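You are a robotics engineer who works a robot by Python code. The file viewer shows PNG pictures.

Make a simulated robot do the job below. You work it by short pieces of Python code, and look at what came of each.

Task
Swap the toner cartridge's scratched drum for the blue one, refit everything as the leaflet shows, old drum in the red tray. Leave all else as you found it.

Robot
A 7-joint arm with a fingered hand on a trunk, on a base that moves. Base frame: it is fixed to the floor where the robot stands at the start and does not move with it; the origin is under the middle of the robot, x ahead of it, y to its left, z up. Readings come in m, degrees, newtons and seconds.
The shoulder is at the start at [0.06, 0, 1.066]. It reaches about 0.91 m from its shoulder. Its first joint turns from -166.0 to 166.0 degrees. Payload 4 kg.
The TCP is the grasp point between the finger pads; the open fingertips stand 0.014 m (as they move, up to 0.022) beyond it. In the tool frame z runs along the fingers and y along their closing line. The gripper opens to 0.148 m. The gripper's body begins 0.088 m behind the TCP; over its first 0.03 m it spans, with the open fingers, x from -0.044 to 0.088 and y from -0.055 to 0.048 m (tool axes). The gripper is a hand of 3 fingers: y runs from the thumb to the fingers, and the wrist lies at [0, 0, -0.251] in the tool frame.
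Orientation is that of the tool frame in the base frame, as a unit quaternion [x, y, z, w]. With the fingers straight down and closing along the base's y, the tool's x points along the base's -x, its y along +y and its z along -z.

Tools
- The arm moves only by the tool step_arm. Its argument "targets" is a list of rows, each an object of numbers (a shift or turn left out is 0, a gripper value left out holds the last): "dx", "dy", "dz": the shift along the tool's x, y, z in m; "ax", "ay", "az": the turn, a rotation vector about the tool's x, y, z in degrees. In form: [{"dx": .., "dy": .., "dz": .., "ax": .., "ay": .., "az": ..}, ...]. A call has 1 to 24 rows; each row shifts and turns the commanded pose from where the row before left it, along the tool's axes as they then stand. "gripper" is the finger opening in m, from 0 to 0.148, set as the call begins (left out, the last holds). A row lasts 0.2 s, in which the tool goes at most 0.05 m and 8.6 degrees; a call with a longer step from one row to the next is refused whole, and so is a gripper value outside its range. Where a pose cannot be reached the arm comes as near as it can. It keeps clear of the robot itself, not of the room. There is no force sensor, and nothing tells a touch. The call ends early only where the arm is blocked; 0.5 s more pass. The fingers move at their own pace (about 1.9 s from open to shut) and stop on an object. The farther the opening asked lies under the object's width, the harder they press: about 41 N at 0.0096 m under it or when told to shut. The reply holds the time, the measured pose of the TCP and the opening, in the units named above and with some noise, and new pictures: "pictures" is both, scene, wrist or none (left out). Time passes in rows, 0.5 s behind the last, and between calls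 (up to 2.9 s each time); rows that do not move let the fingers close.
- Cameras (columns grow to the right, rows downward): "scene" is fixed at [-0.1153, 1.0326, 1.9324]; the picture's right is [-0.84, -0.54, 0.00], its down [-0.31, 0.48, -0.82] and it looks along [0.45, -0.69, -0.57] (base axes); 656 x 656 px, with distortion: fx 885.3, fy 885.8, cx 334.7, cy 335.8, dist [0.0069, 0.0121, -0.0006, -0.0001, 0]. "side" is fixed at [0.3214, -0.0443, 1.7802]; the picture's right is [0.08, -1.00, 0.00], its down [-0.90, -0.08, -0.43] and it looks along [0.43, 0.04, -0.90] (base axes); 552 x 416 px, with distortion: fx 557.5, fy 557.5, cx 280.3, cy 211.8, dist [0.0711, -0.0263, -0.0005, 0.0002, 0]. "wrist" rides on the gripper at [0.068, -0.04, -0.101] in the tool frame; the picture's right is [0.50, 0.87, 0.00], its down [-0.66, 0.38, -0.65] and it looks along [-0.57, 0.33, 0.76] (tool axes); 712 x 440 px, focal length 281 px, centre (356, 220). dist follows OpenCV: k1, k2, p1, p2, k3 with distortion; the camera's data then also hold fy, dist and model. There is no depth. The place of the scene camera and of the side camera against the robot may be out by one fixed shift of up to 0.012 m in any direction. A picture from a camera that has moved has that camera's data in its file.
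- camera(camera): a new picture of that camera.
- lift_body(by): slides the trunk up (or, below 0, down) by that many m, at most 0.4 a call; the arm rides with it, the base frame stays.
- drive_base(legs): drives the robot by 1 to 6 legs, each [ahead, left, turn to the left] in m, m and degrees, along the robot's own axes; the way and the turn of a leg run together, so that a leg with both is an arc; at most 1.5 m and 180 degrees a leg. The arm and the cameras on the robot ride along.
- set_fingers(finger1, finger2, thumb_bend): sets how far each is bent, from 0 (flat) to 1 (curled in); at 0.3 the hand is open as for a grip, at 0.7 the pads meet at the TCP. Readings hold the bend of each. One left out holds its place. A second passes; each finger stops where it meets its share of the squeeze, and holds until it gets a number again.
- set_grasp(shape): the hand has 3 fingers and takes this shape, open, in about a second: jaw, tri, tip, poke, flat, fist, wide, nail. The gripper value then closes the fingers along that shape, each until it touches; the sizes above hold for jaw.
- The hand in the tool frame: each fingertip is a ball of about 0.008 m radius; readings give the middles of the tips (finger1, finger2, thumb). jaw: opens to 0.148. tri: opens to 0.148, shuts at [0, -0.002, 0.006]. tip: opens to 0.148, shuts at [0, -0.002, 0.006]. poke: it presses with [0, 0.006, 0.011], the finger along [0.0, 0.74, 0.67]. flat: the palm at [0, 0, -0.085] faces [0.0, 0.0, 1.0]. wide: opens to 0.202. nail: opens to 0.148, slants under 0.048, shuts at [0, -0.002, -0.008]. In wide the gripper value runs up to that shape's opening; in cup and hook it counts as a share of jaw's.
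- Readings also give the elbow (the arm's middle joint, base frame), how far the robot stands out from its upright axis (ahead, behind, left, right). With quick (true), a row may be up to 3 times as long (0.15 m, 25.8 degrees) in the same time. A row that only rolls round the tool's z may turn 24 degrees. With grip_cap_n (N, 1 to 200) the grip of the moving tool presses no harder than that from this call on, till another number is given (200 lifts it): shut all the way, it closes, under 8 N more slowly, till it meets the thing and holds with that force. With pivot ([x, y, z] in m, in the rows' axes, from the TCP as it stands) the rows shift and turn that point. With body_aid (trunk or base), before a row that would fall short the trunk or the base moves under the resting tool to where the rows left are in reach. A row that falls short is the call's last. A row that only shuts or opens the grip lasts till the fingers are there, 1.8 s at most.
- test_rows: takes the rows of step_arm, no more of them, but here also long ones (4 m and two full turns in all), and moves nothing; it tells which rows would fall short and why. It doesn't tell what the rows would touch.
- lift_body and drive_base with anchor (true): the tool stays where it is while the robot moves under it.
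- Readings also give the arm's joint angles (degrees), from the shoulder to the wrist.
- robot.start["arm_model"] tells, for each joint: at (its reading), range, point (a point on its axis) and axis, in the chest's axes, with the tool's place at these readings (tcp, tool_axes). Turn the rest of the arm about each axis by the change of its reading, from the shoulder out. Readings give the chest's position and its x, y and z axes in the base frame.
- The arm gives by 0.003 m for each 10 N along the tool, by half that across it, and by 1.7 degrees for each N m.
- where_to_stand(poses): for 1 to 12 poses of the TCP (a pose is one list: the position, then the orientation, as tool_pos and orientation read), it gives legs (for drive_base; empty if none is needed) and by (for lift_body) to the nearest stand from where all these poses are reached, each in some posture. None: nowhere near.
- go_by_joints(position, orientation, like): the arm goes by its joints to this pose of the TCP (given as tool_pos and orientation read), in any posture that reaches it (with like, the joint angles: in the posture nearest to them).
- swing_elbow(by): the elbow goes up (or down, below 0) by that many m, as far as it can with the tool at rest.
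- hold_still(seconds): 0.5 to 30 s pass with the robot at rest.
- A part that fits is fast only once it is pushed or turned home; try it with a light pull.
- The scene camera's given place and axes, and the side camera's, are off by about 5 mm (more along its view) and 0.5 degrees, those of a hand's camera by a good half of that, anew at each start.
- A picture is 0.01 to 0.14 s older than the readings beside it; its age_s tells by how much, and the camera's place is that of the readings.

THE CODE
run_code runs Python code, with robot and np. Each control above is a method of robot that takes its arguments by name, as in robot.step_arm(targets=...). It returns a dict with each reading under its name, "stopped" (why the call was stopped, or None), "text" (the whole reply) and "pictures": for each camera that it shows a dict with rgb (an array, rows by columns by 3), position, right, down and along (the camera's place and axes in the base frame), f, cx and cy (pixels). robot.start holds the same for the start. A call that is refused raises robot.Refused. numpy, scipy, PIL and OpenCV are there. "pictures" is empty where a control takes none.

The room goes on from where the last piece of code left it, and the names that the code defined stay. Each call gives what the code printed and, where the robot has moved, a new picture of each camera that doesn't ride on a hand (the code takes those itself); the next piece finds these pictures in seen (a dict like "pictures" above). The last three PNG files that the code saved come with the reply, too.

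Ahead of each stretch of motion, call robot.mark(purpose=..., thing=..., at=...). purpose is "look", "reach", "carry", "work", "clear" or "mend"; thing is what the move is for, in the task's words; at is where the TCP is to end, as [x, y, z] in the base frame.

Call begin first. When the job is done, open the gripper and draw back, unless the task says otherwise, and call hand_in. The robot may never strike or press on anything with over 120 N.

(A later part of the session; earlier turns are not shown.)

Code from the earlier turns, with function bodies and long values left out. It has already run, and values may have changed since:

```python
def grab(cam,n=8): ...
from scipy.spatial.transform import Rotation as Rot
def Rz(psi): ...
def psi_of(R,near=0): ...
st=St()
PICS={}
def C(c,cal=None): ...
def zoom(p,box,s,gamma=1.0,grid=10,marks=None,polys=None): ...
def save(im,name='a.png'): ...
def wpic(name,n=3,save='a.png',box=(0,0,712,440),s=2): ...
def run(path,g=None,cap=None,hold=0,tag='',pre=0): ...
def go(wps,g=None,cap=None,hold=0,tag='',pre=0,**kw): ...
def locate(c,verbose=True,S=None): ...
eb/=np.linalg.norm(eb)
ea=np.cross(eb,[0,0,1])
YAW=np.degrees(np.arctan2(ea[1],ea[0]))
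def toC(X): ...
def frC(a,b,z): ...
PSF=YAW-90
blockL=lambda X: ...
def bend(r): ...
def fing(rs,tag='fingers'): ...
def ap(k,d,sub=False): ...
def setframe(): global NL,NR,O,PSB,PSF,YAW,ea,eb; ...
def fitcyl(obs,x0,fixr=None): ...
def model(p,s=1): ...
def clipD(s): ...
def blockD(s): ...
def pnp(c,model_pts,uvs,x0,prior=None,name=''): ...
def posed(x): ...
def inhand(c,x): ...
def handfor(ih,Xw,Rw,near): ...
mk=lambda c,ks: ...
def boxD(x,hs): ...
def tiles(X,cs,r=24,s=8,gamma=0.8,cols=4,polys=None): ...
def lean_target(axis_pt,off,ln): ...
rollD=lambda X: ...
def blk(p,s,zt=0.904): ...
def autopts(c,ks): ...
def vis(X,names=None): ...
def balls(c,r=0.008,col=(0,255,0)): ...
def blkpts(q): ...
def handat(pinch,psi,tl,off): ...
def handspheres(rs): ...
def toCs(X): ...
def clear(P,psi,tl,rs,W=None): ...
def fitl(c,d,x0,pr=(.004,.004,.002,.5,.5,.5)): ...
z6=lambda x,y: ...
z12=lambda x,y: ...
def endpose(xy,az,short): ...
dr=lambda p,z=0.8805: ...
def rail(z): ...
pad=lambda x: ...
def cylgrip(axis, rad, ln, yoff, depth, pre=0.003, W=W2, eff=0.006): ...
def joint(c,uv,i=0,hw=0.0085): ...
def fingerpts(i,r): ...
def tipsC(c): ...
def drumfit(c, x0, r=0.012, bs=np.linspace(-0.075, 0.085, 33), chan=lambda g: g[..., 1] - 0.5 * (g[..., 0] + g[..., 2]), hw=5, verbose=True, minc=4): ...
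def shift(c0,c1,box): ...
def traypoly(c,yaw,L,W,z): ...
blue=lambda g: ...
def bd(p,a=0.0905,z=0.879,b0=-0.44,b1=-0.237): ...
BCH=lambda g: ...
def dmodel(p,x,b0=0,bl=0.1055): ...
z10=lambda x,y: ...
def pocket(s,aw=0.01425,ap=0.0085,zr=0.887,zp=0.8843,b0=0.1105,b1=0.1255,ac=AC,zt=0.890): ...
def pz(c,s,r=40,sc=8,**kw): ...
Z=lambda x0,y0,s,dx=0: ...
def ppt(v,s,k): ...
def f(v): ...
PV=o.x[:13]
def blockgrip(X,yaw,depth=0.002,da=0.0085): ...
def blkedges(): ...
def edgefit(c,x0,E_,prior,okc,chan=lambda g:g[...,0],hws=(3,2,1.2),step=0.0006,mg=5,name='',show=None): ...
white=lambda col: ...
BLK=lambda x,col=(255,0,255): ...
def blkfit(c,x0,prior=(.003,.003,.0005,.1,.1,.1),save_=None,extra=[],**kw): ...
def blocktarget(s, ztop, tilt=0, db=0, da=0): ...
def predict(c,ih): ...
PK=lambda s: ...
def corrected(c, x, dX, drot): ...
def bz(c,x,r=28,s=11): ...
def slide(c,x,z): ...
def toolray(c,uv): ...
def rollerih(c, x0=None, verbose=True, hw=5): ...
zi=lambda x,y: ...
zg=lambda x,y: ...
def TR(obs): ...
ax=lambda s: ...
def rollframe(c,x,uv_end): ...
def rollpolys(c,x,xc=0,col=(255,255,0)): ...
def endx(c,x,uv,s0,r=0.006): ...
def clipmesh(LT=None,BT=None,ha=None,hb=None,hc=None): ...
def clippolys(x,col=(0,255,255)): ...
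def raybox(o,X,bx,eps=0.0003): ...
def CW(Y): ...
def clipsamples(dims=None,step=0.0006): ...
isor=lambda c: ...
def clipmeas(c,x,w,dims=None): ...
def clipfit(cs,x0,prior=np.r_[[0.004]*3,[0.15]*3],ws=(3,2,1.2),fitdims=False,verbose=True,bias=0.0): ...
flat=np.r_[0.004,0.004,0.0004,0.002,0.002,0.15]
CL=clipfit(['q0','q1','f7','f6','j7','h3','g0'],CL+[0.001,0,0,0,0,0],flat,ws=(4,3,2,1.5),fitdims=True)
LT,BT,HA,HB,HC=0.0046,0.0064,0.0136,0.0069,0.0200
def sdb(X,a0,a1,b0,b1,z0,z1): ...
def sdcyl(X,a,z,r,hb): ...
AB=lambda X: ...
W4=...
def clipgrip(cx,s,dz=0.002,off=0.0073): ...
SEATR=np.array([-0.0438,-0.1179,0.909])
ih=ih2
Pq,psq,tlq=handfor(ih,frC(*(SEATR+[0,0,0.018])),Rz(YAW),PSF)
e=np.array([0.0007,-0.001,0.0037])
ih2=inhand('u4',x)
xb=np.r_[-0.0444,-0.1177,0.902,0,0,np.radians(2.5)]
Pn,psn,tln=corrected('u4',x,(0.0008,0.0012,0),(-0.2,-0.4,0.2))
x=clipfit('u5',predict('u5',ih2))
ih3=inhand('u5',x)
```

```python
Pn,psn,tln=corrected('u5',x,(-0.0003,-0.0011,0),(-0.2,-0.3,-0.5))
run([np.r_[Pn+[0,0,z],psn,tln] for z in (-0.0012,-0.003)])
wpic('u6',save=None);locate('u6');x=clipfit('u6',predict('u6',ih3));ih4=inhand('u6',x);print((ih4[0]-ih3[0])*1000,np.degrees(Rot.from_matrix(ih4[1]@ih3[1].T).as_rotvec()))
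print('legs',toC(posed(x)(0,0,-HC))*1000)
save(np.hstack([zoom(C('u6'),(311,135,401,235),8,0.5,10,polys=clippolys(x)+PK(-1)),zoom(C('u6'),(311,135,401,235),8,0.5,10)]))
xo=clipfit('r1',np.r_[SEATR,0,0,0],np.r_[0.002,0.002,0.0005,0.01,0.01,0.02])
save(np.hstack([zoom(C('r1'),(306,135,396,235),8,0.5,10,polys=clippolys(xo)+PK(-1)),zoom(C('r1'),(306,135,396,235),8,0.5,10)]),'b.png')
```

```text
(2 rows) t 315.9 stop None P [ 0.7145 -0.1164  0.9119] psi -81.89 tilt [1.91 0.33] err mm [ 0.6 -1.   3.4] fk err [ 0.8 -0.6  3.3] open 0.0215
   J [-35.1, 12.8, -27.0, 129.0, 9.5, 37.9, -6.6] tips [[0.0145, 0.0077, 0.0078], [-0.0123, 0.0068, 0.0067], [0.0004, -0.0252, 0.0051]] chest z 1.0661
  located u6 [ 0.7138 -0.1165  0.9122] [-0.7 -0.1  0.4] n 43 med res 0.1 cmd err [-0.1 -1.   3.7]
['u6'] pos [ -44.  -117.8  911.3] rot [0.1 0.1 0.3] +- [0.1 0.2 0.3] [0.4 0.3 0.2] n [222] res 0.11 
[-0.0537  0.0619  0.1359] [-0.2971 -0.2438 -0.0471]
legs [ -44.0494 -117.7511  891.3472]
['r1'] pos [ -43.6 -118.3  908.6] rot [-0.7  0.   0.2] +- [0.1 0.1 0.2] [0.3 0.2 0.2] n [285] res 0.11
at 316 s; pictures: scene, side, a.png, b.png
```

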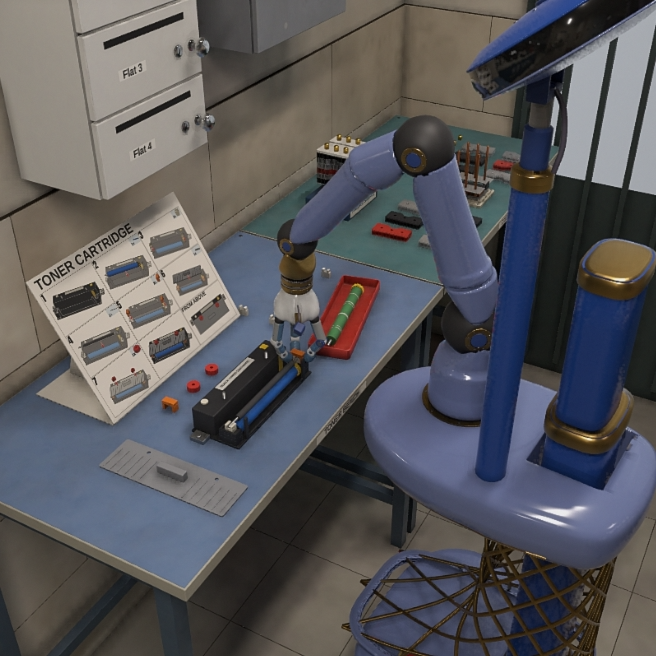

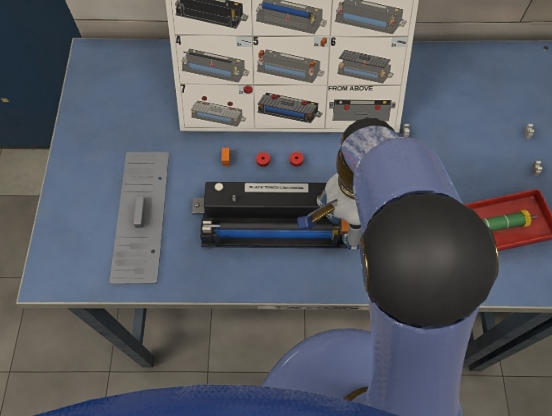

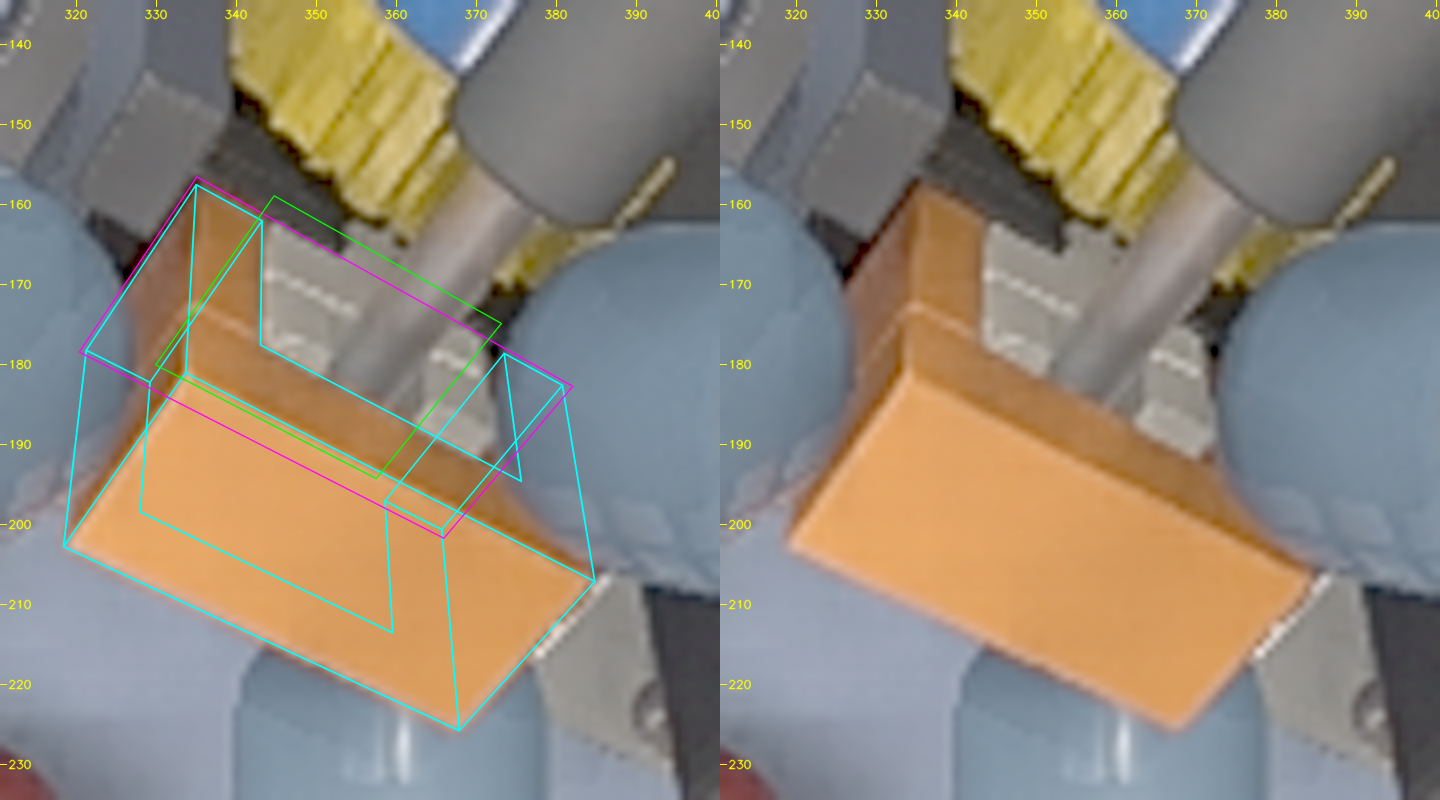

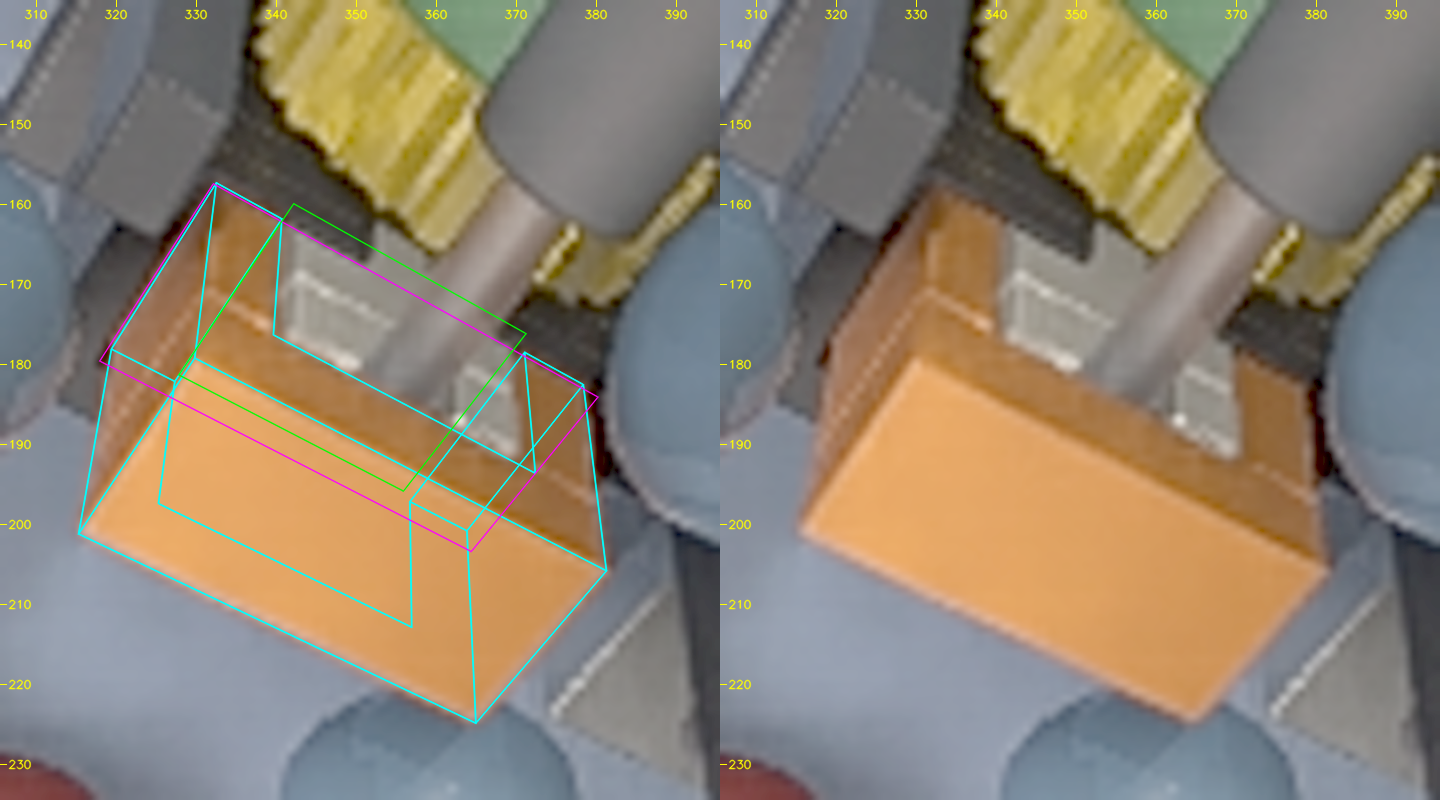

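```python
robot.mark(purpose='work',thing='right orange clip',at=list(map(float,st.M+[0,0,-0.003])))
P0=st.P.copy()
run([np.r_[P0+[0,0,z],st.psi,st.tl] for z in (-0.0015,-0.003,-0.0042)])
wpic('u7',save=None);locate('u7');x=clipfit('u7',predict('u7',ih4));ih5=inhand('u7',x);print((ih5[0]-ih4[0])*1000,np.degrees(Rot.from_matrix(ih5[1]@ih4[1].T).as_rotvec()))
print('legs',toC(posed(x)(0,0,-HC))*1000)
save(np.hstack([zoom(C('u7'),(311,135,401,235),8,0.5,10,polys=clippolys(x)+PK(-1)),zoom(C('u7'),(311,135,401,235),8,0.5,10)]))
```

```text
(3 rows) t 316.7 stop None P [ 0.7144 -0.1164  0.909 ] psi -81.94 tilt [1.93 0.35] err mm [ 0.5 -1.   4.7] fk err [ 0.5 -1.   4.5] open 0.0217
   J [-34.9, 13.2, -26.9, 129.2, 9.9, 37.4, -7.0] tips [[0.0134, 0.0085, 0.0071], [-0.0123, 0.0068, 0.0067], [0.0004, -0.0252, 0.0051]] chest z 1.0662
  located u7 [ 0.7135 -0.1164  0.9099] [-0.9 -0.   0.9] n 40 med res 0.09 cmd err [-0.4 -1.   5.6]
['u7'] pos [ -44.  -118.3  909.3] rot [-0.9  0.   1.1] +- [0.1 0.2 0.2] [0.3 0.3 0.2] n [233] res 0.11 
[-0.6278  0.3047 -0.2259] [ 0.0096 -0.9783 -0.7955]
legs [ -43.9633 -118.627   889.2755]
at 317 s; pictures: scene, side, a.png
```

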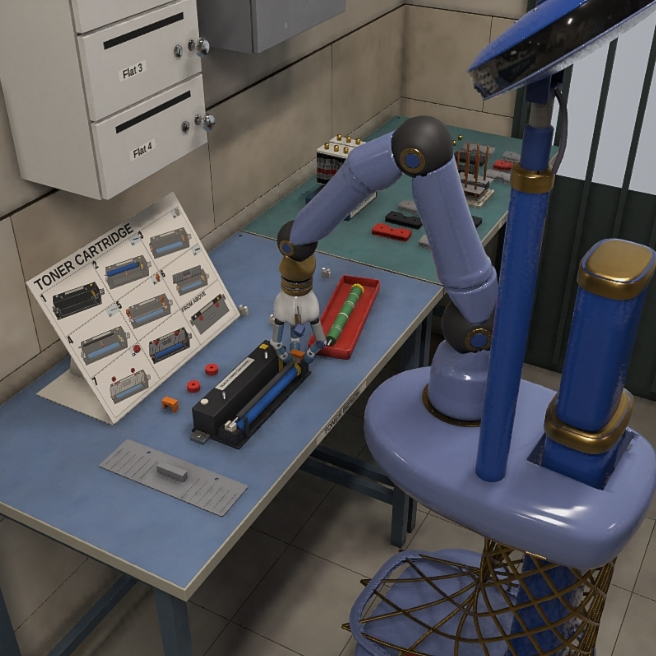

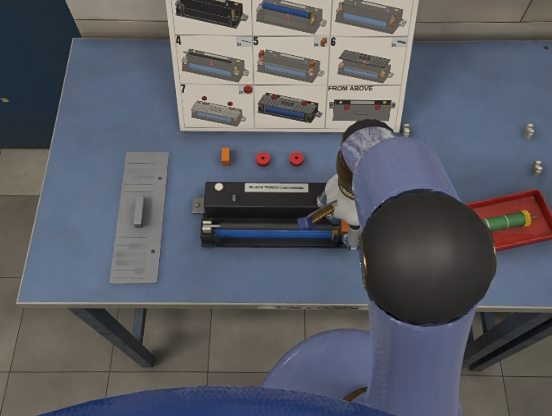

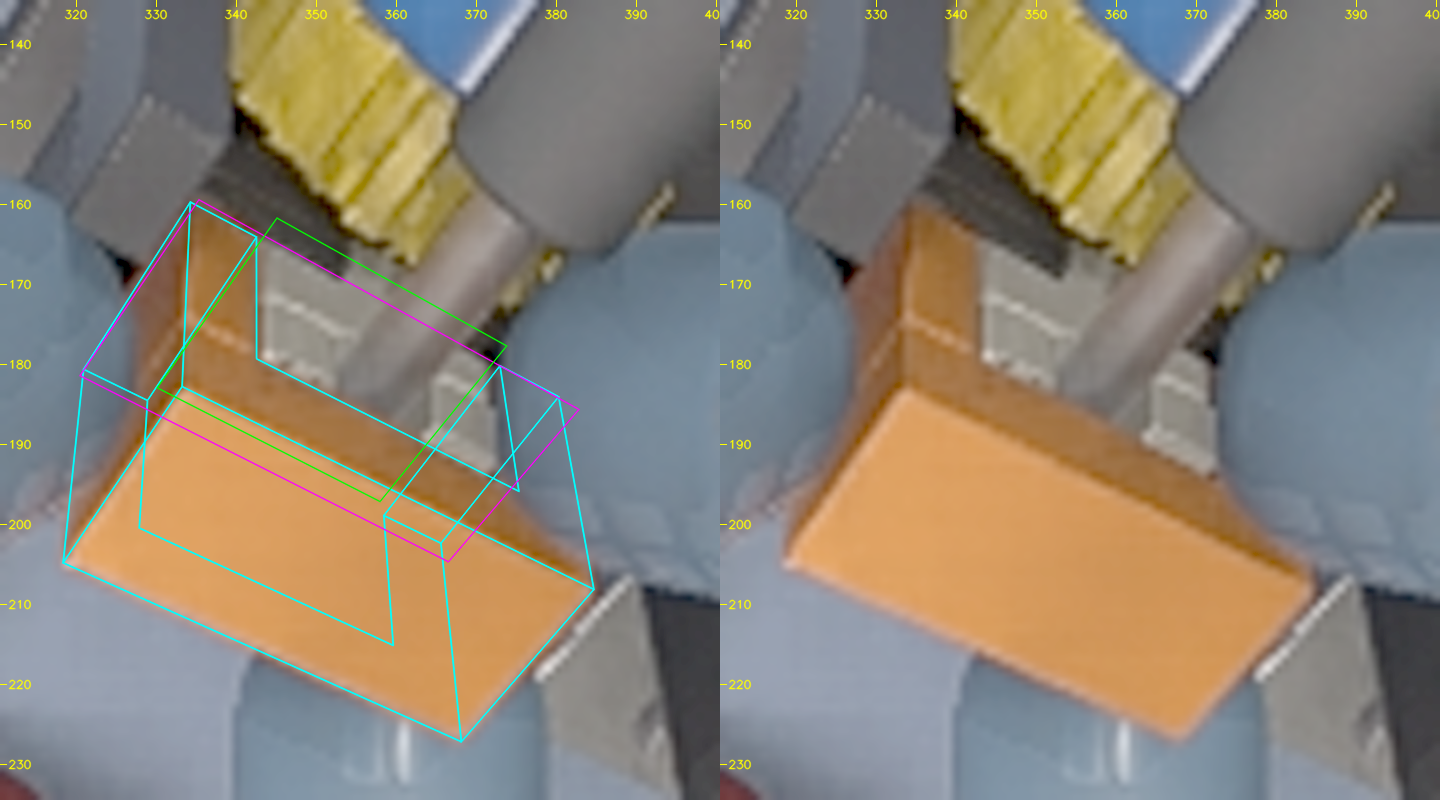

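```python
print(clear(PICS['u7']['P'],st.psi,st.tl,[0.0158,0.014,0.0252],W4))
def rel(c0,c1,boxa,boxb):
    a=shift(c0,c1,boxa);b=shift(c0,c1,boxb);print(c0,c1,'part',a.round(2),'ref',b.round(2),'diff',(a-b).round(2))
run([np.r_[st.P+[0,0,z],st.psi,st.tl] for z in (-0.0015,-0.003)])
wpic('u8',save=None);locate('u8');x=clipfit('u8',predict('u8',ih5));ih6=inhand('u8',x);print((ih6[0]-ih5[0])*1000,np.degrees(Rot.from_matrix(ih6[1]@ih5[1].T).as_rotvec()))
rel('u7','u8',(328,178,372,212),(340,140,385,170))
save(np.hstack([zoom(C('u7'),(311,135,401,235),8,0.5,10),zoom(C('u8'),(311,135,401,235),8,0.5,10)]))
```

```text
{'hop': 3.7, 'post': 5.2, 'roller': 2.4, 'wall': 2.8, 'stud': 12.5}
 (2 rows) t 317.5 stop None P [ 0.7147 -0.1168  0.9083] psi -81.80 tilt [2.21 0.39] err mm [ 0.8 -1.3  7. ] fk err [ 1.2 -1.   6.6] open 0.0222
   J [-34.8, 13.3, -26.8, 129.3, 10.0, 37.0, -7.1] tips [[0.0139, 0.0078, 0.0069], [-0.0123, 0.0068, 0.0067], [0.0, -0.0265, 0.0056]] chest z 1.0662
  located u8 [ 0.7142 -0.1167  0.9084] [-0.5  0.1  0.1] n 39 med res 0.09 cmd err [ 0.3 -1.3  7.1]
['u8'] pos [ -43.4 -118.8  908.3] rot [-1.1 -0.8  1.4] +- [0.1 0.2 0.3] [0.4 0.3 0.2] n [235] res 0.11 
[-0.0995 -0.1067 -0.5801] [-0.485  -0.1966 -0.2161]
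u7 u8 part [-0.33  0.79] ref [0.03 0.76] diff [-0.36  0.03]
at 318 s; pictures: scene, side, a.png
```

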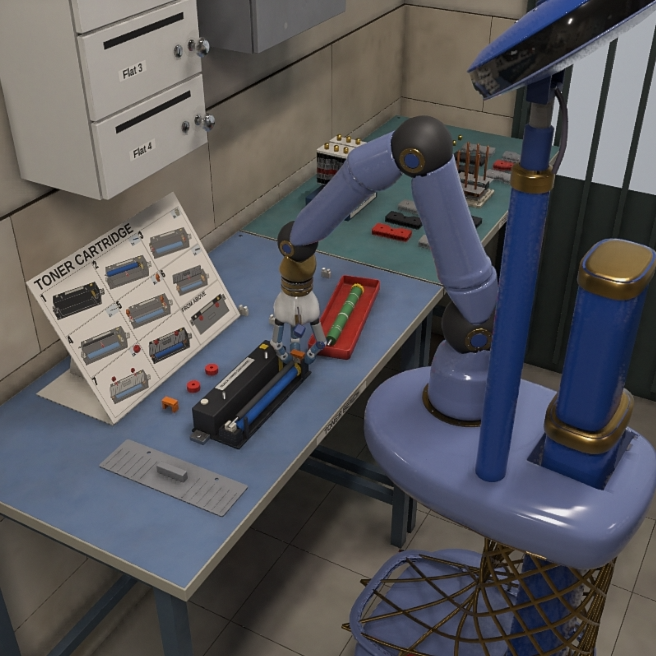

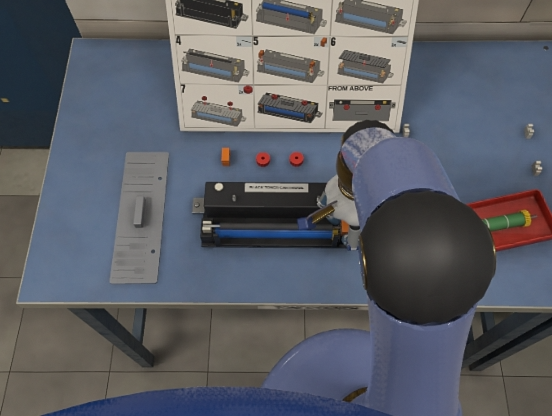

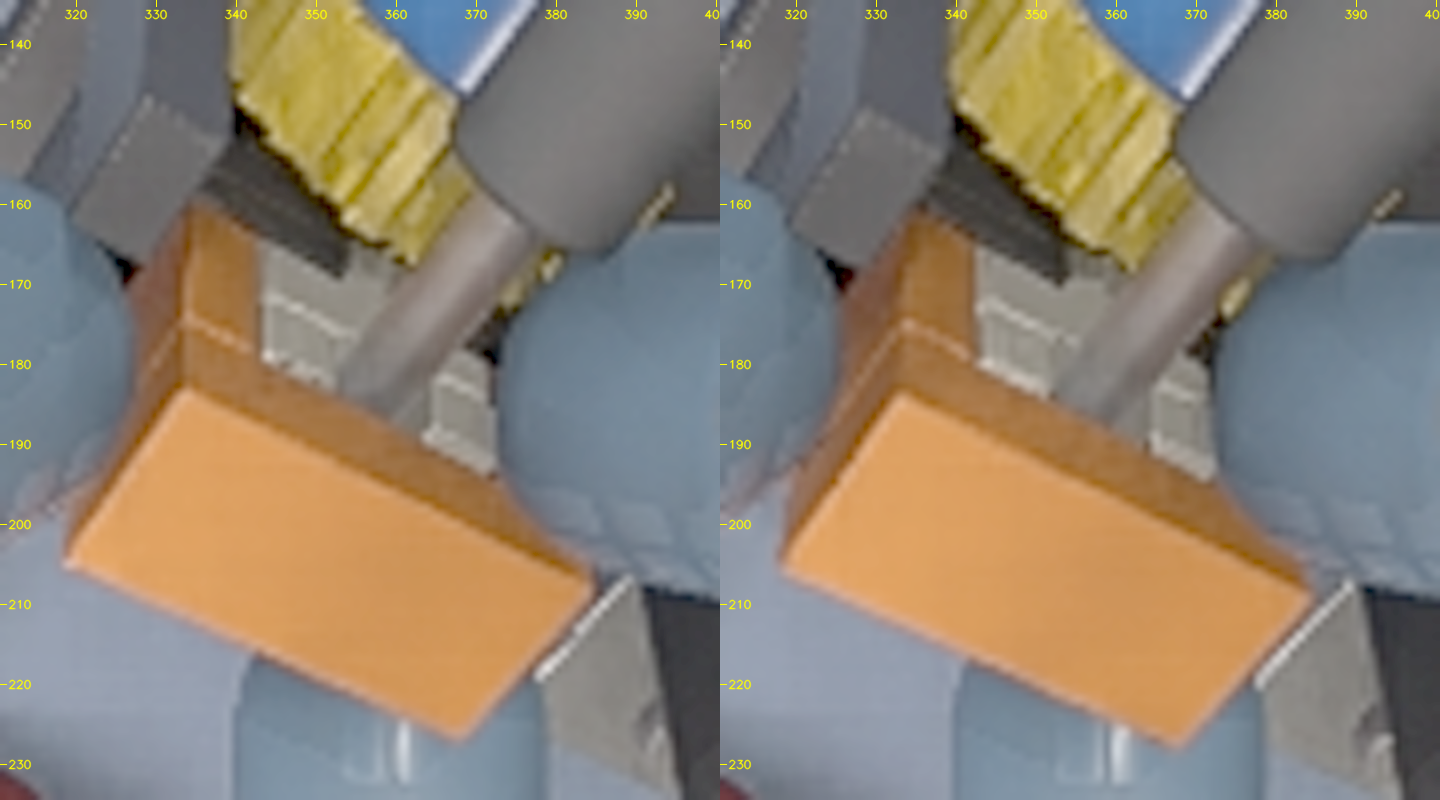

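```python
run([np.r_[st.P+[0,0,z],st.psi,st.tl] for z in (0.0025,0.005)])
wpic('u9',save=None);locate('u9');x=clipfit('u9',x);ih7=inhand('u9',x);print((ih7[0]-ih6[0])*1000,np.degrees(Rot.from_matrix(ih7[1]@ih6[1].T).as_rotvec()))
rel('u8','u9',(328,178,372,212),(340,140,385,170))
save(np.hstack([zoom(C('u8'),(311,135,401,235),8,0.5,10),zoom(C('u9'),(311,135,401,235),8,0.5,10)]))
```

```text
(2 rows) t 318.1 stop None P [ 0.7146 -0.116   0.9096] psi -81.90 tilt [2.11 0.32] err mm [ 0.7 -0.5  3.3] fk err [ 1.  -0.3  1.8] open 0.0223
   J [-34.9, 13.1, -26.8, 129.1, 9.8, 37.5, -6.8] tips [[0.0139, 0.0078, 0.0069], [-0.0122, 0.0075, 0.0081], [0.0007, -0.0266, 0.0072]] chest z 1.0645
  located u9 [ 0.7142 -0.1163  0.9101] [-0.5 -0.3  0.5] n 41 med res 0.08 cmd err [ 0.2 -0.8  3.8]
['u9'] pos [ -43.7 -118.5  908.5] rot [-1.1 -0.6  1.1] +- [0.1 0.2 0.2] [0.3 0.3 0.2] n [238] res 0.12 
[-0.1792 -0.3245  1.4386] [0.0468 0.0828 0.1773]
u8 u9 part [-0.64 -1.73] ref [-0.72 -1.48] diff [ 0.08 -0.25]
at 318 s; pictures: scene, side, a.png
```

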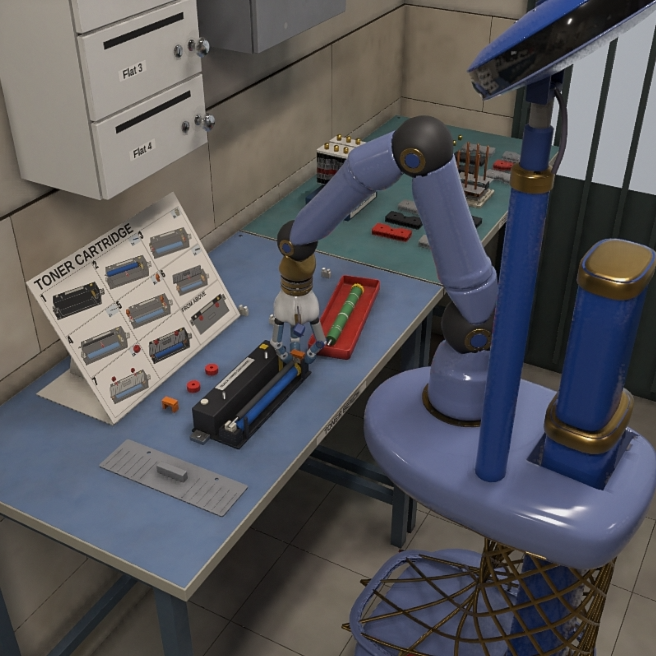

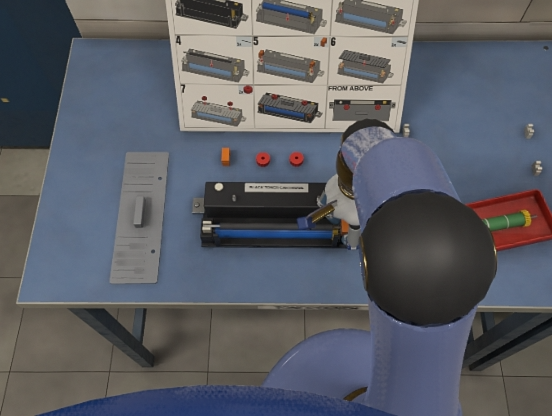

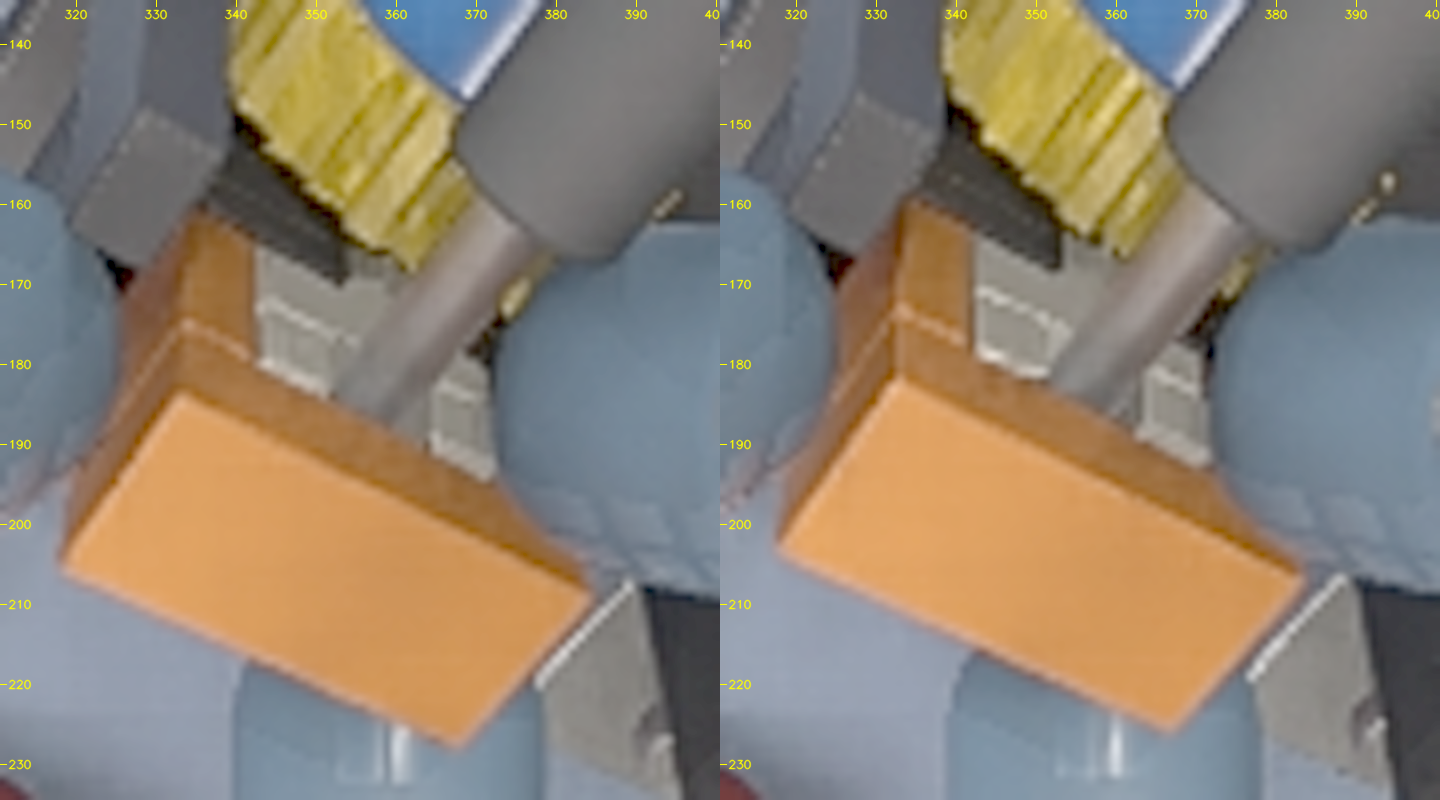

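```python
run([np.r_[st.P+[0,0,0.0013],st.psi,st.tl]])
wpic('u10',save=None);locate('u10');x=clipfit('u10',x);ih8=inhand('u10',x);print((ih8[0]-ih7[0])*1000,np.degrees(Rot.from_matrix(ih8[1]@ih7[1].T).as_rotvec()))
rel('u9','u10',(328,178,372,212),(340,140,385,170))
save(np.hstack([zoom(C('u9'),(311,135,401,235),8,0.5,10),zoom(C('u10'),(311,135,401,235),8,0.5,10)]))
```

```text
(1 rows) t 318.7 stop None P [ 0.7149 -0.1167  0.9106] psi -81.82 tilt [2.01 0.38] err mm [ 1.  -1.3  3. ] fk err [ 0.8 -0.9  1.6] open 0.0227
   J [-34.9, 13.0, -26.9, 129.0, 9.7, 37.8, -6.9] tips [[0.0142, 0.0081, 0.0083], [-0.0122, 0.0075, 0.0081], [0.0004, -0.0263, 0.0066]] chest z 1.0646
  located u10 [ 0.7143 -0.1166  0.9109] [-0.6  0.1  0.3] n 43 med res 0.09 cmd err [ 0.4 -1.2  3.3]
['u10'] pos [ -43.7 -118.5  908.6] rot [-0.7 -0.5  0.9] +- [0.1 0.2 0.2] [0.3 0.3 0.2] n [227] res 0.1 
[ 0.3832 -0.2003  0.7239] [-0.0242  0.3099  0.2892]
u9 u10 part [ 0.12 -1.54] ref [ 0.21 -1.44] diff [-0.08 -0.11]
at 319 s; pictures: scene, side, a.png
```

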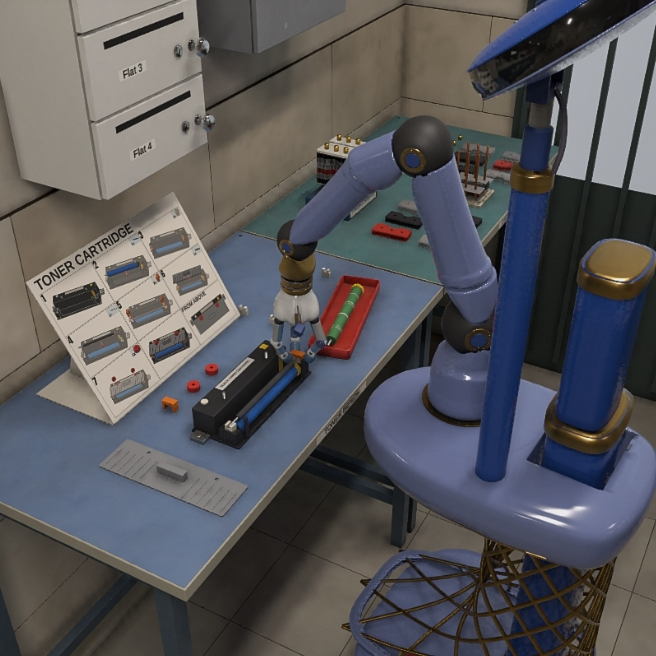

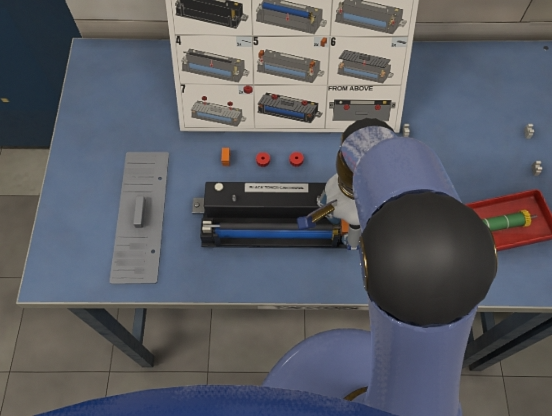

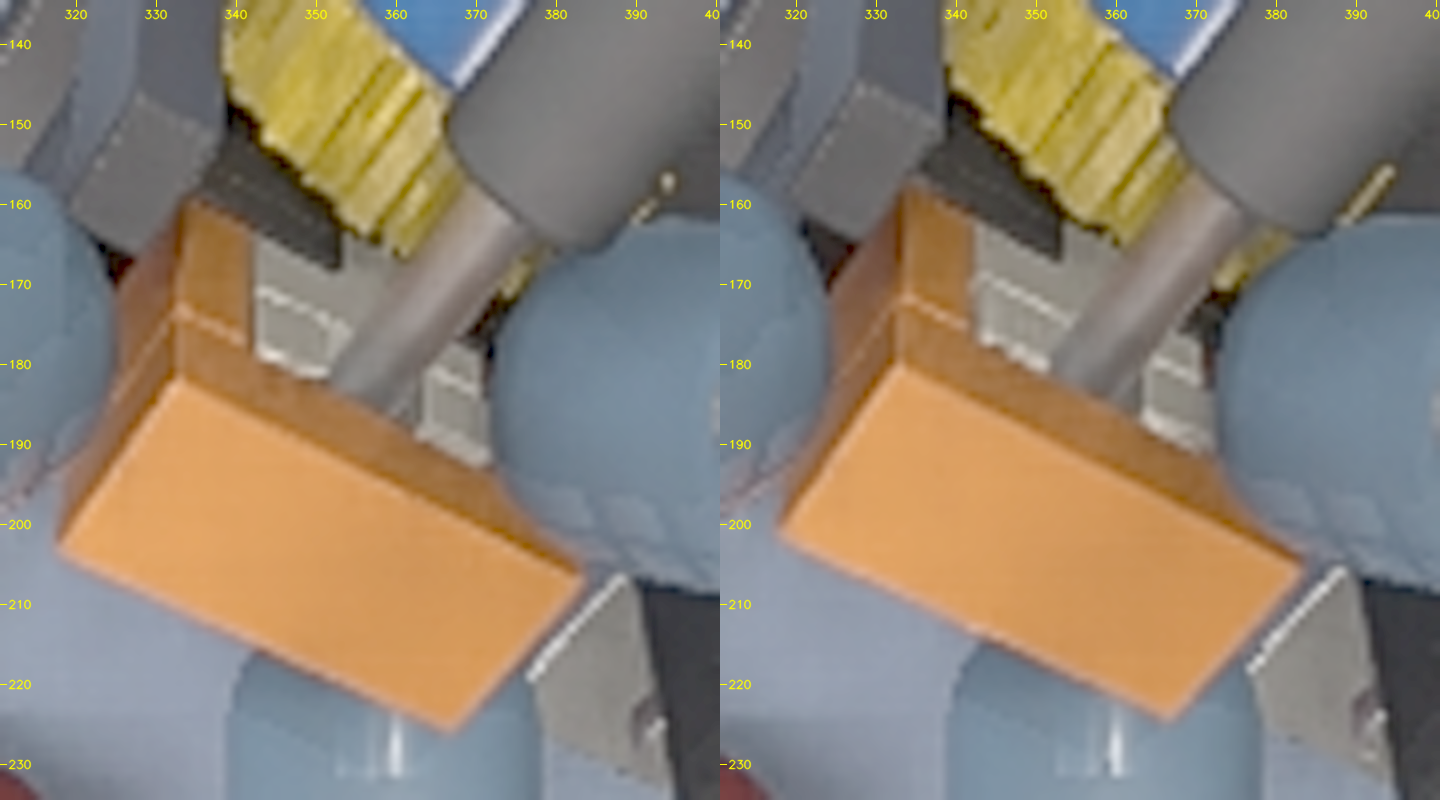

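```python
robot.mark(purpose='clear',thing='right orange clip',at=list(map(float,st.M+[0,0,0.04])))
fing([0.0185,0.0195,0.0312])
G,psG=clipgrip(CL*[1,1,0,0,0,1]+[0,0,0.880,0,0,0],1,dz=0.0015)
robot.mark(purpose='reach',thing='left orange clip',at=list(map(float,G)))
e=np.array([0.0008,-0.001,0.0038])
go([(st.P+[0,0,0.052],st.psi,0.025,st.tl),(G-e+[0,0,0.078]-ea*0.01-eb*0.012,psG),(G-e+[0,0,0.025],psG,0.02)],v=0.04,rad=0.03)
wpic('v0');CL1=clipfit('v0',CL,flat,ws=(4,3,2,1.2));print(toC(PICS['v0']['P']))
s=grab('scene',8);save(zoom(s,(200,330,330,450),8,0.7,10),'b.png')
```

```text
fingers t 319.9 stop None P [ 0.7151 -0.1166  0.9108] psi -81.80 tilt [2.03 0.39] err mm [ 1.2 -1.1  3.3] fk err [ 1.6 -0.8  2.8] open 0.0276
   J [-34.9, 13.0, -26.9, 128.9, 9.7, 37.8, -6.9] tips [[0.0142, 0.0081, 0.0083], [-0.0146, 0.0072, 0.0073], [0.0006, -0.0326, 0.0061]] chest z 1.0646
   bend [0.65, 0.64, 0.57] r [16.3472 16.2436 32.6   ] asked [18.5 19.5 31.2]
 (12 rows) t 322.7 stop None P [0.8517 0.1111 0.9063] psi -87.25 tilt [-0.15 -0.19] err mm [-0.3 -0.8  3.6] fk err [0.1 0.7 2.7] open 0.0296
   J [-43.8, 45.6, -21.0, 75.2, 16.8, 62.4, 18.1] tips [[0.0161, 0.0091, 0.006], [-0.0186, 0.0096, 0.0056], [0.0006, -0.0326, 0.0061]] chest z 1.0648
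['v0'] pos [109.8  94.4 878.3] rot [-0.3  0.4  0.3] +- [0.1 0.1 0.3] [0.3 0.2 0.2] n [293] res 0.18 
[0.1162 0.097  0.9063]
at 323 s; pictures: scene, side, a.png, b.png
```

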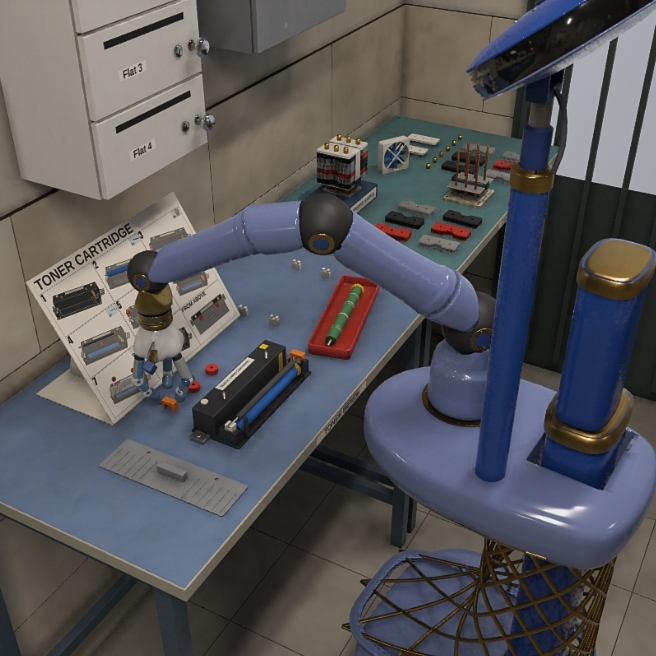

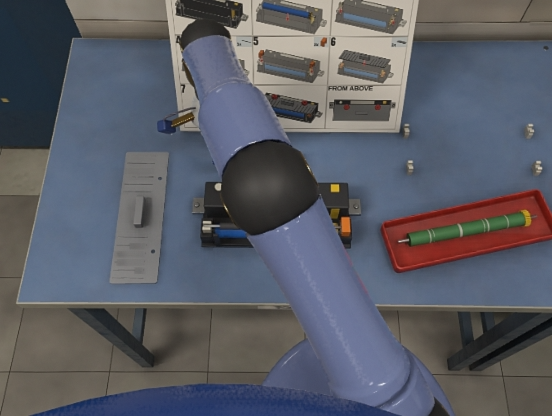

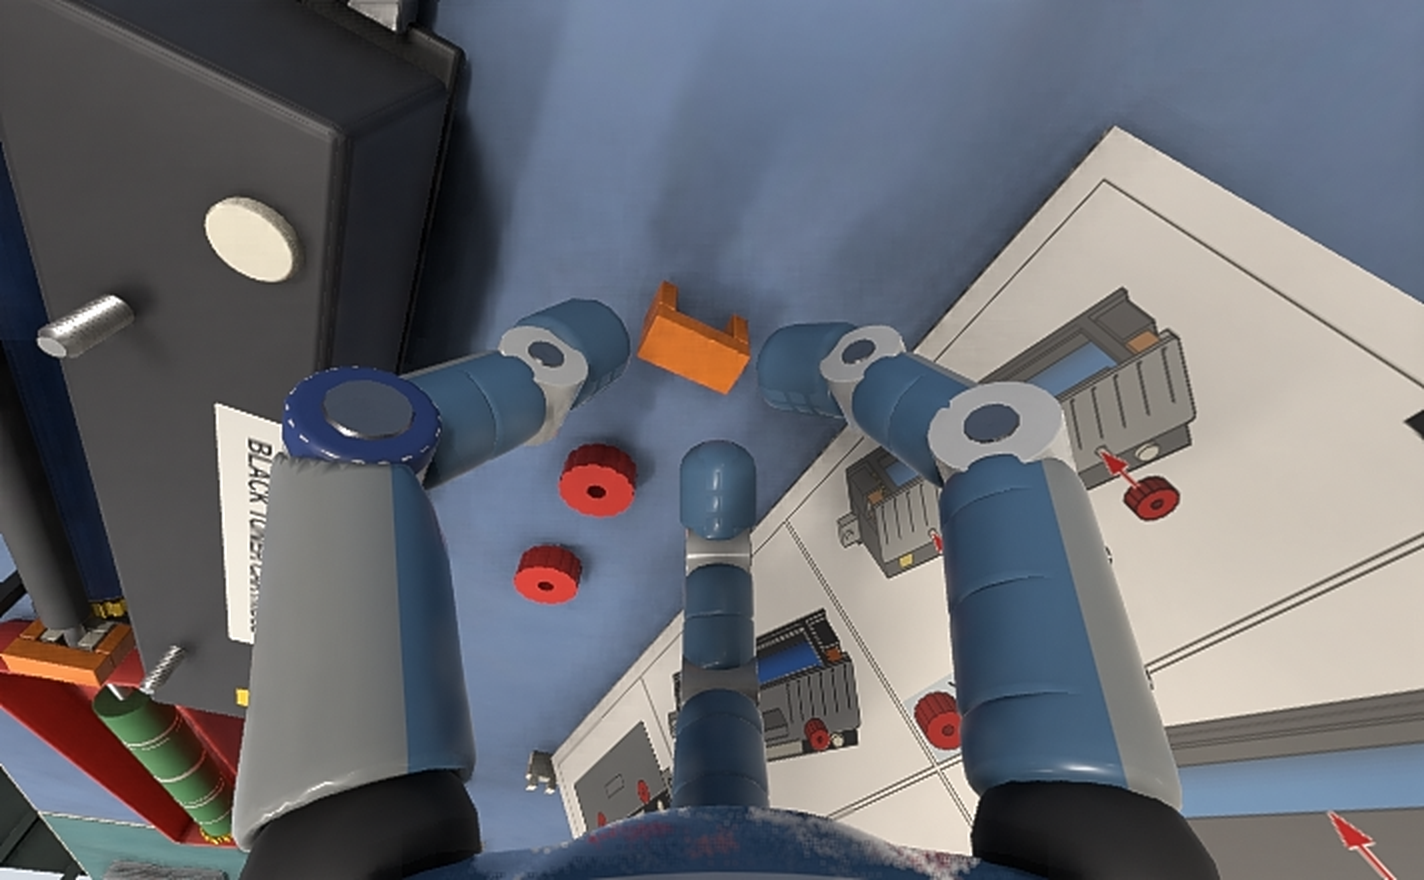

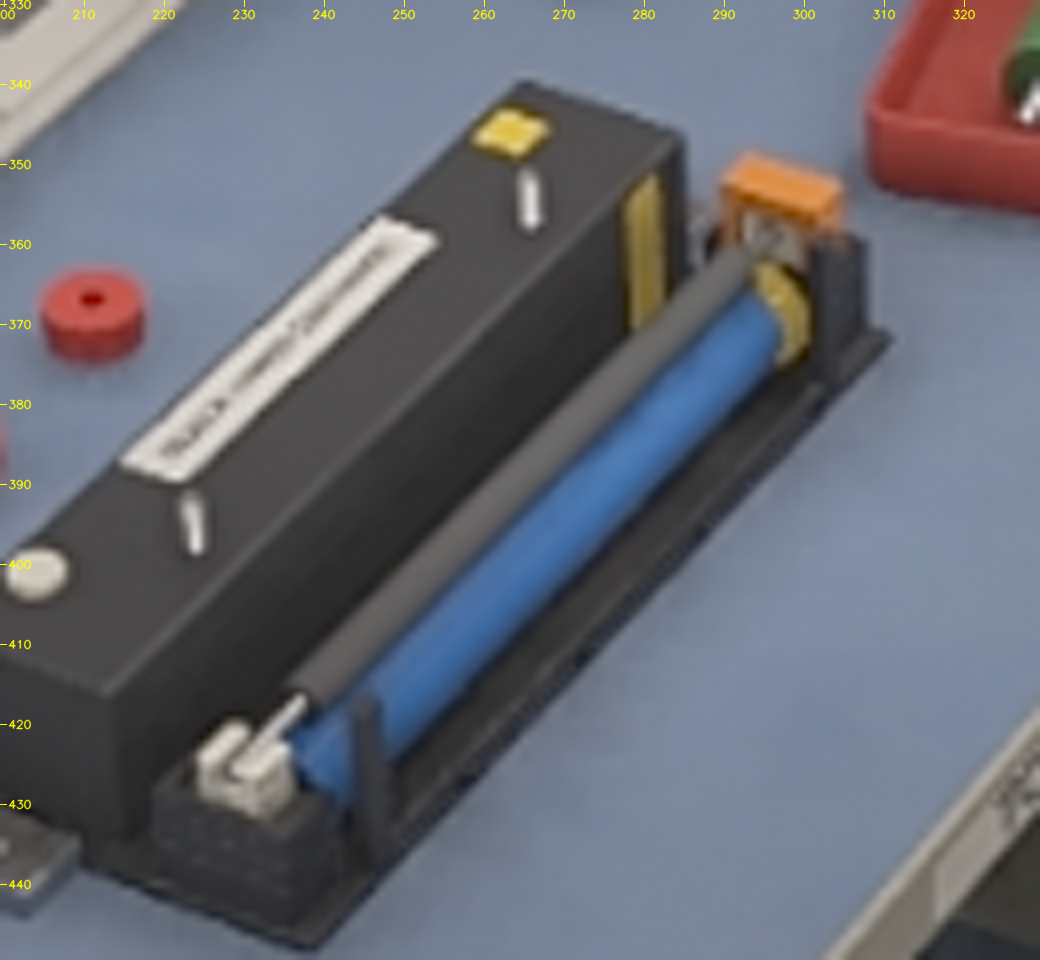

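```python
locate('v0');CL1=clipfit('v0',CL,np.r_[0.004,0.004,0.002,0.002,0.002,0.15],ws=(4,3,2,1.2))
xx=clipfit('v0',np.r_[-0.0437,-0.1185,0.9086,0,0,0],np.r_[0.0005,0.0005,0.003,0.01,0.01,0.02])
CL2=slide('v0',CL1,0.880);print(CL2)
G,psG=clipgrip(((CL1+CL2)/2)*[1,1,1,0,0,1],1,dz=0.0015)
err=PICS['v0']['P']-st.P;dps=psi_of(st.MR,st.psi)-st.psi
go([(G-err-[0,0,0.0006],psG-dps,0.01)])
wpic('v1',box=(236,110,496,310),s=4);x=clipfit('v1',CL1,np.r_[0.004,0.004,0.002,0.002,0.002,0.15]);print(toC(PICS['v1']['P'])-x[:3]);print(tipsC('v1')-x[:3])
```

```text
located v0 [0.8518 0.1116 0.9076] [0.1 0.5 1.3] n 73 med res 0.13 cmd err [-0.2 -0.3  4.9]
['v0'] pos [109.9  95.  879.6] rot [0.  0.3 0.3] +- [0.1 0.1 0.3] [0.1 0.2 0.2] n [294] res 0.19 
['v0'] pos [ -44.2 -118.4  909. ] rot [-1.4  0.1  1.7] +- [0.2 0.5 0.2] [0.3 0.2 0.5] n [187] res 0.11 
[0.1098 0.0953 0.88   0.0006 0.0055 0.0057]
 (4 rows) t 323.9 stop None P [0.8534 0.1102 0.8795] psi -89.15 tilt [-0.13 -0.1 ] err mm [ 0.5 -0.3  3.7] fk err [0.6 0.1 2. ] open 0.0296
   J [-43.4, 47.8, -20.6, 76.4, 17.7, 59.1, 19.2] tips [[0.0161, 0.0091, 0.006], [-0.0186, 0.0096, 0.0056], [0.0006, -0.0326, 0.0061]] chest z 1.0648
['v1'] pos [110.6  95.5 879.9] rot [0.  0.3 0.2] +- [0.1 0.1 0.2] [0.1 0.1 0.2] n [294] res 0.12 
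[ 0.0073  0.0005 -0.0005]
[[ 0.0174  0.016  -0.0065]
 [ 0.0156 -0.0187 -0.006 ]
 [-0.0252  0.0032 -0.0065]]
at 324 s; pictures: scene, side, a.png
```

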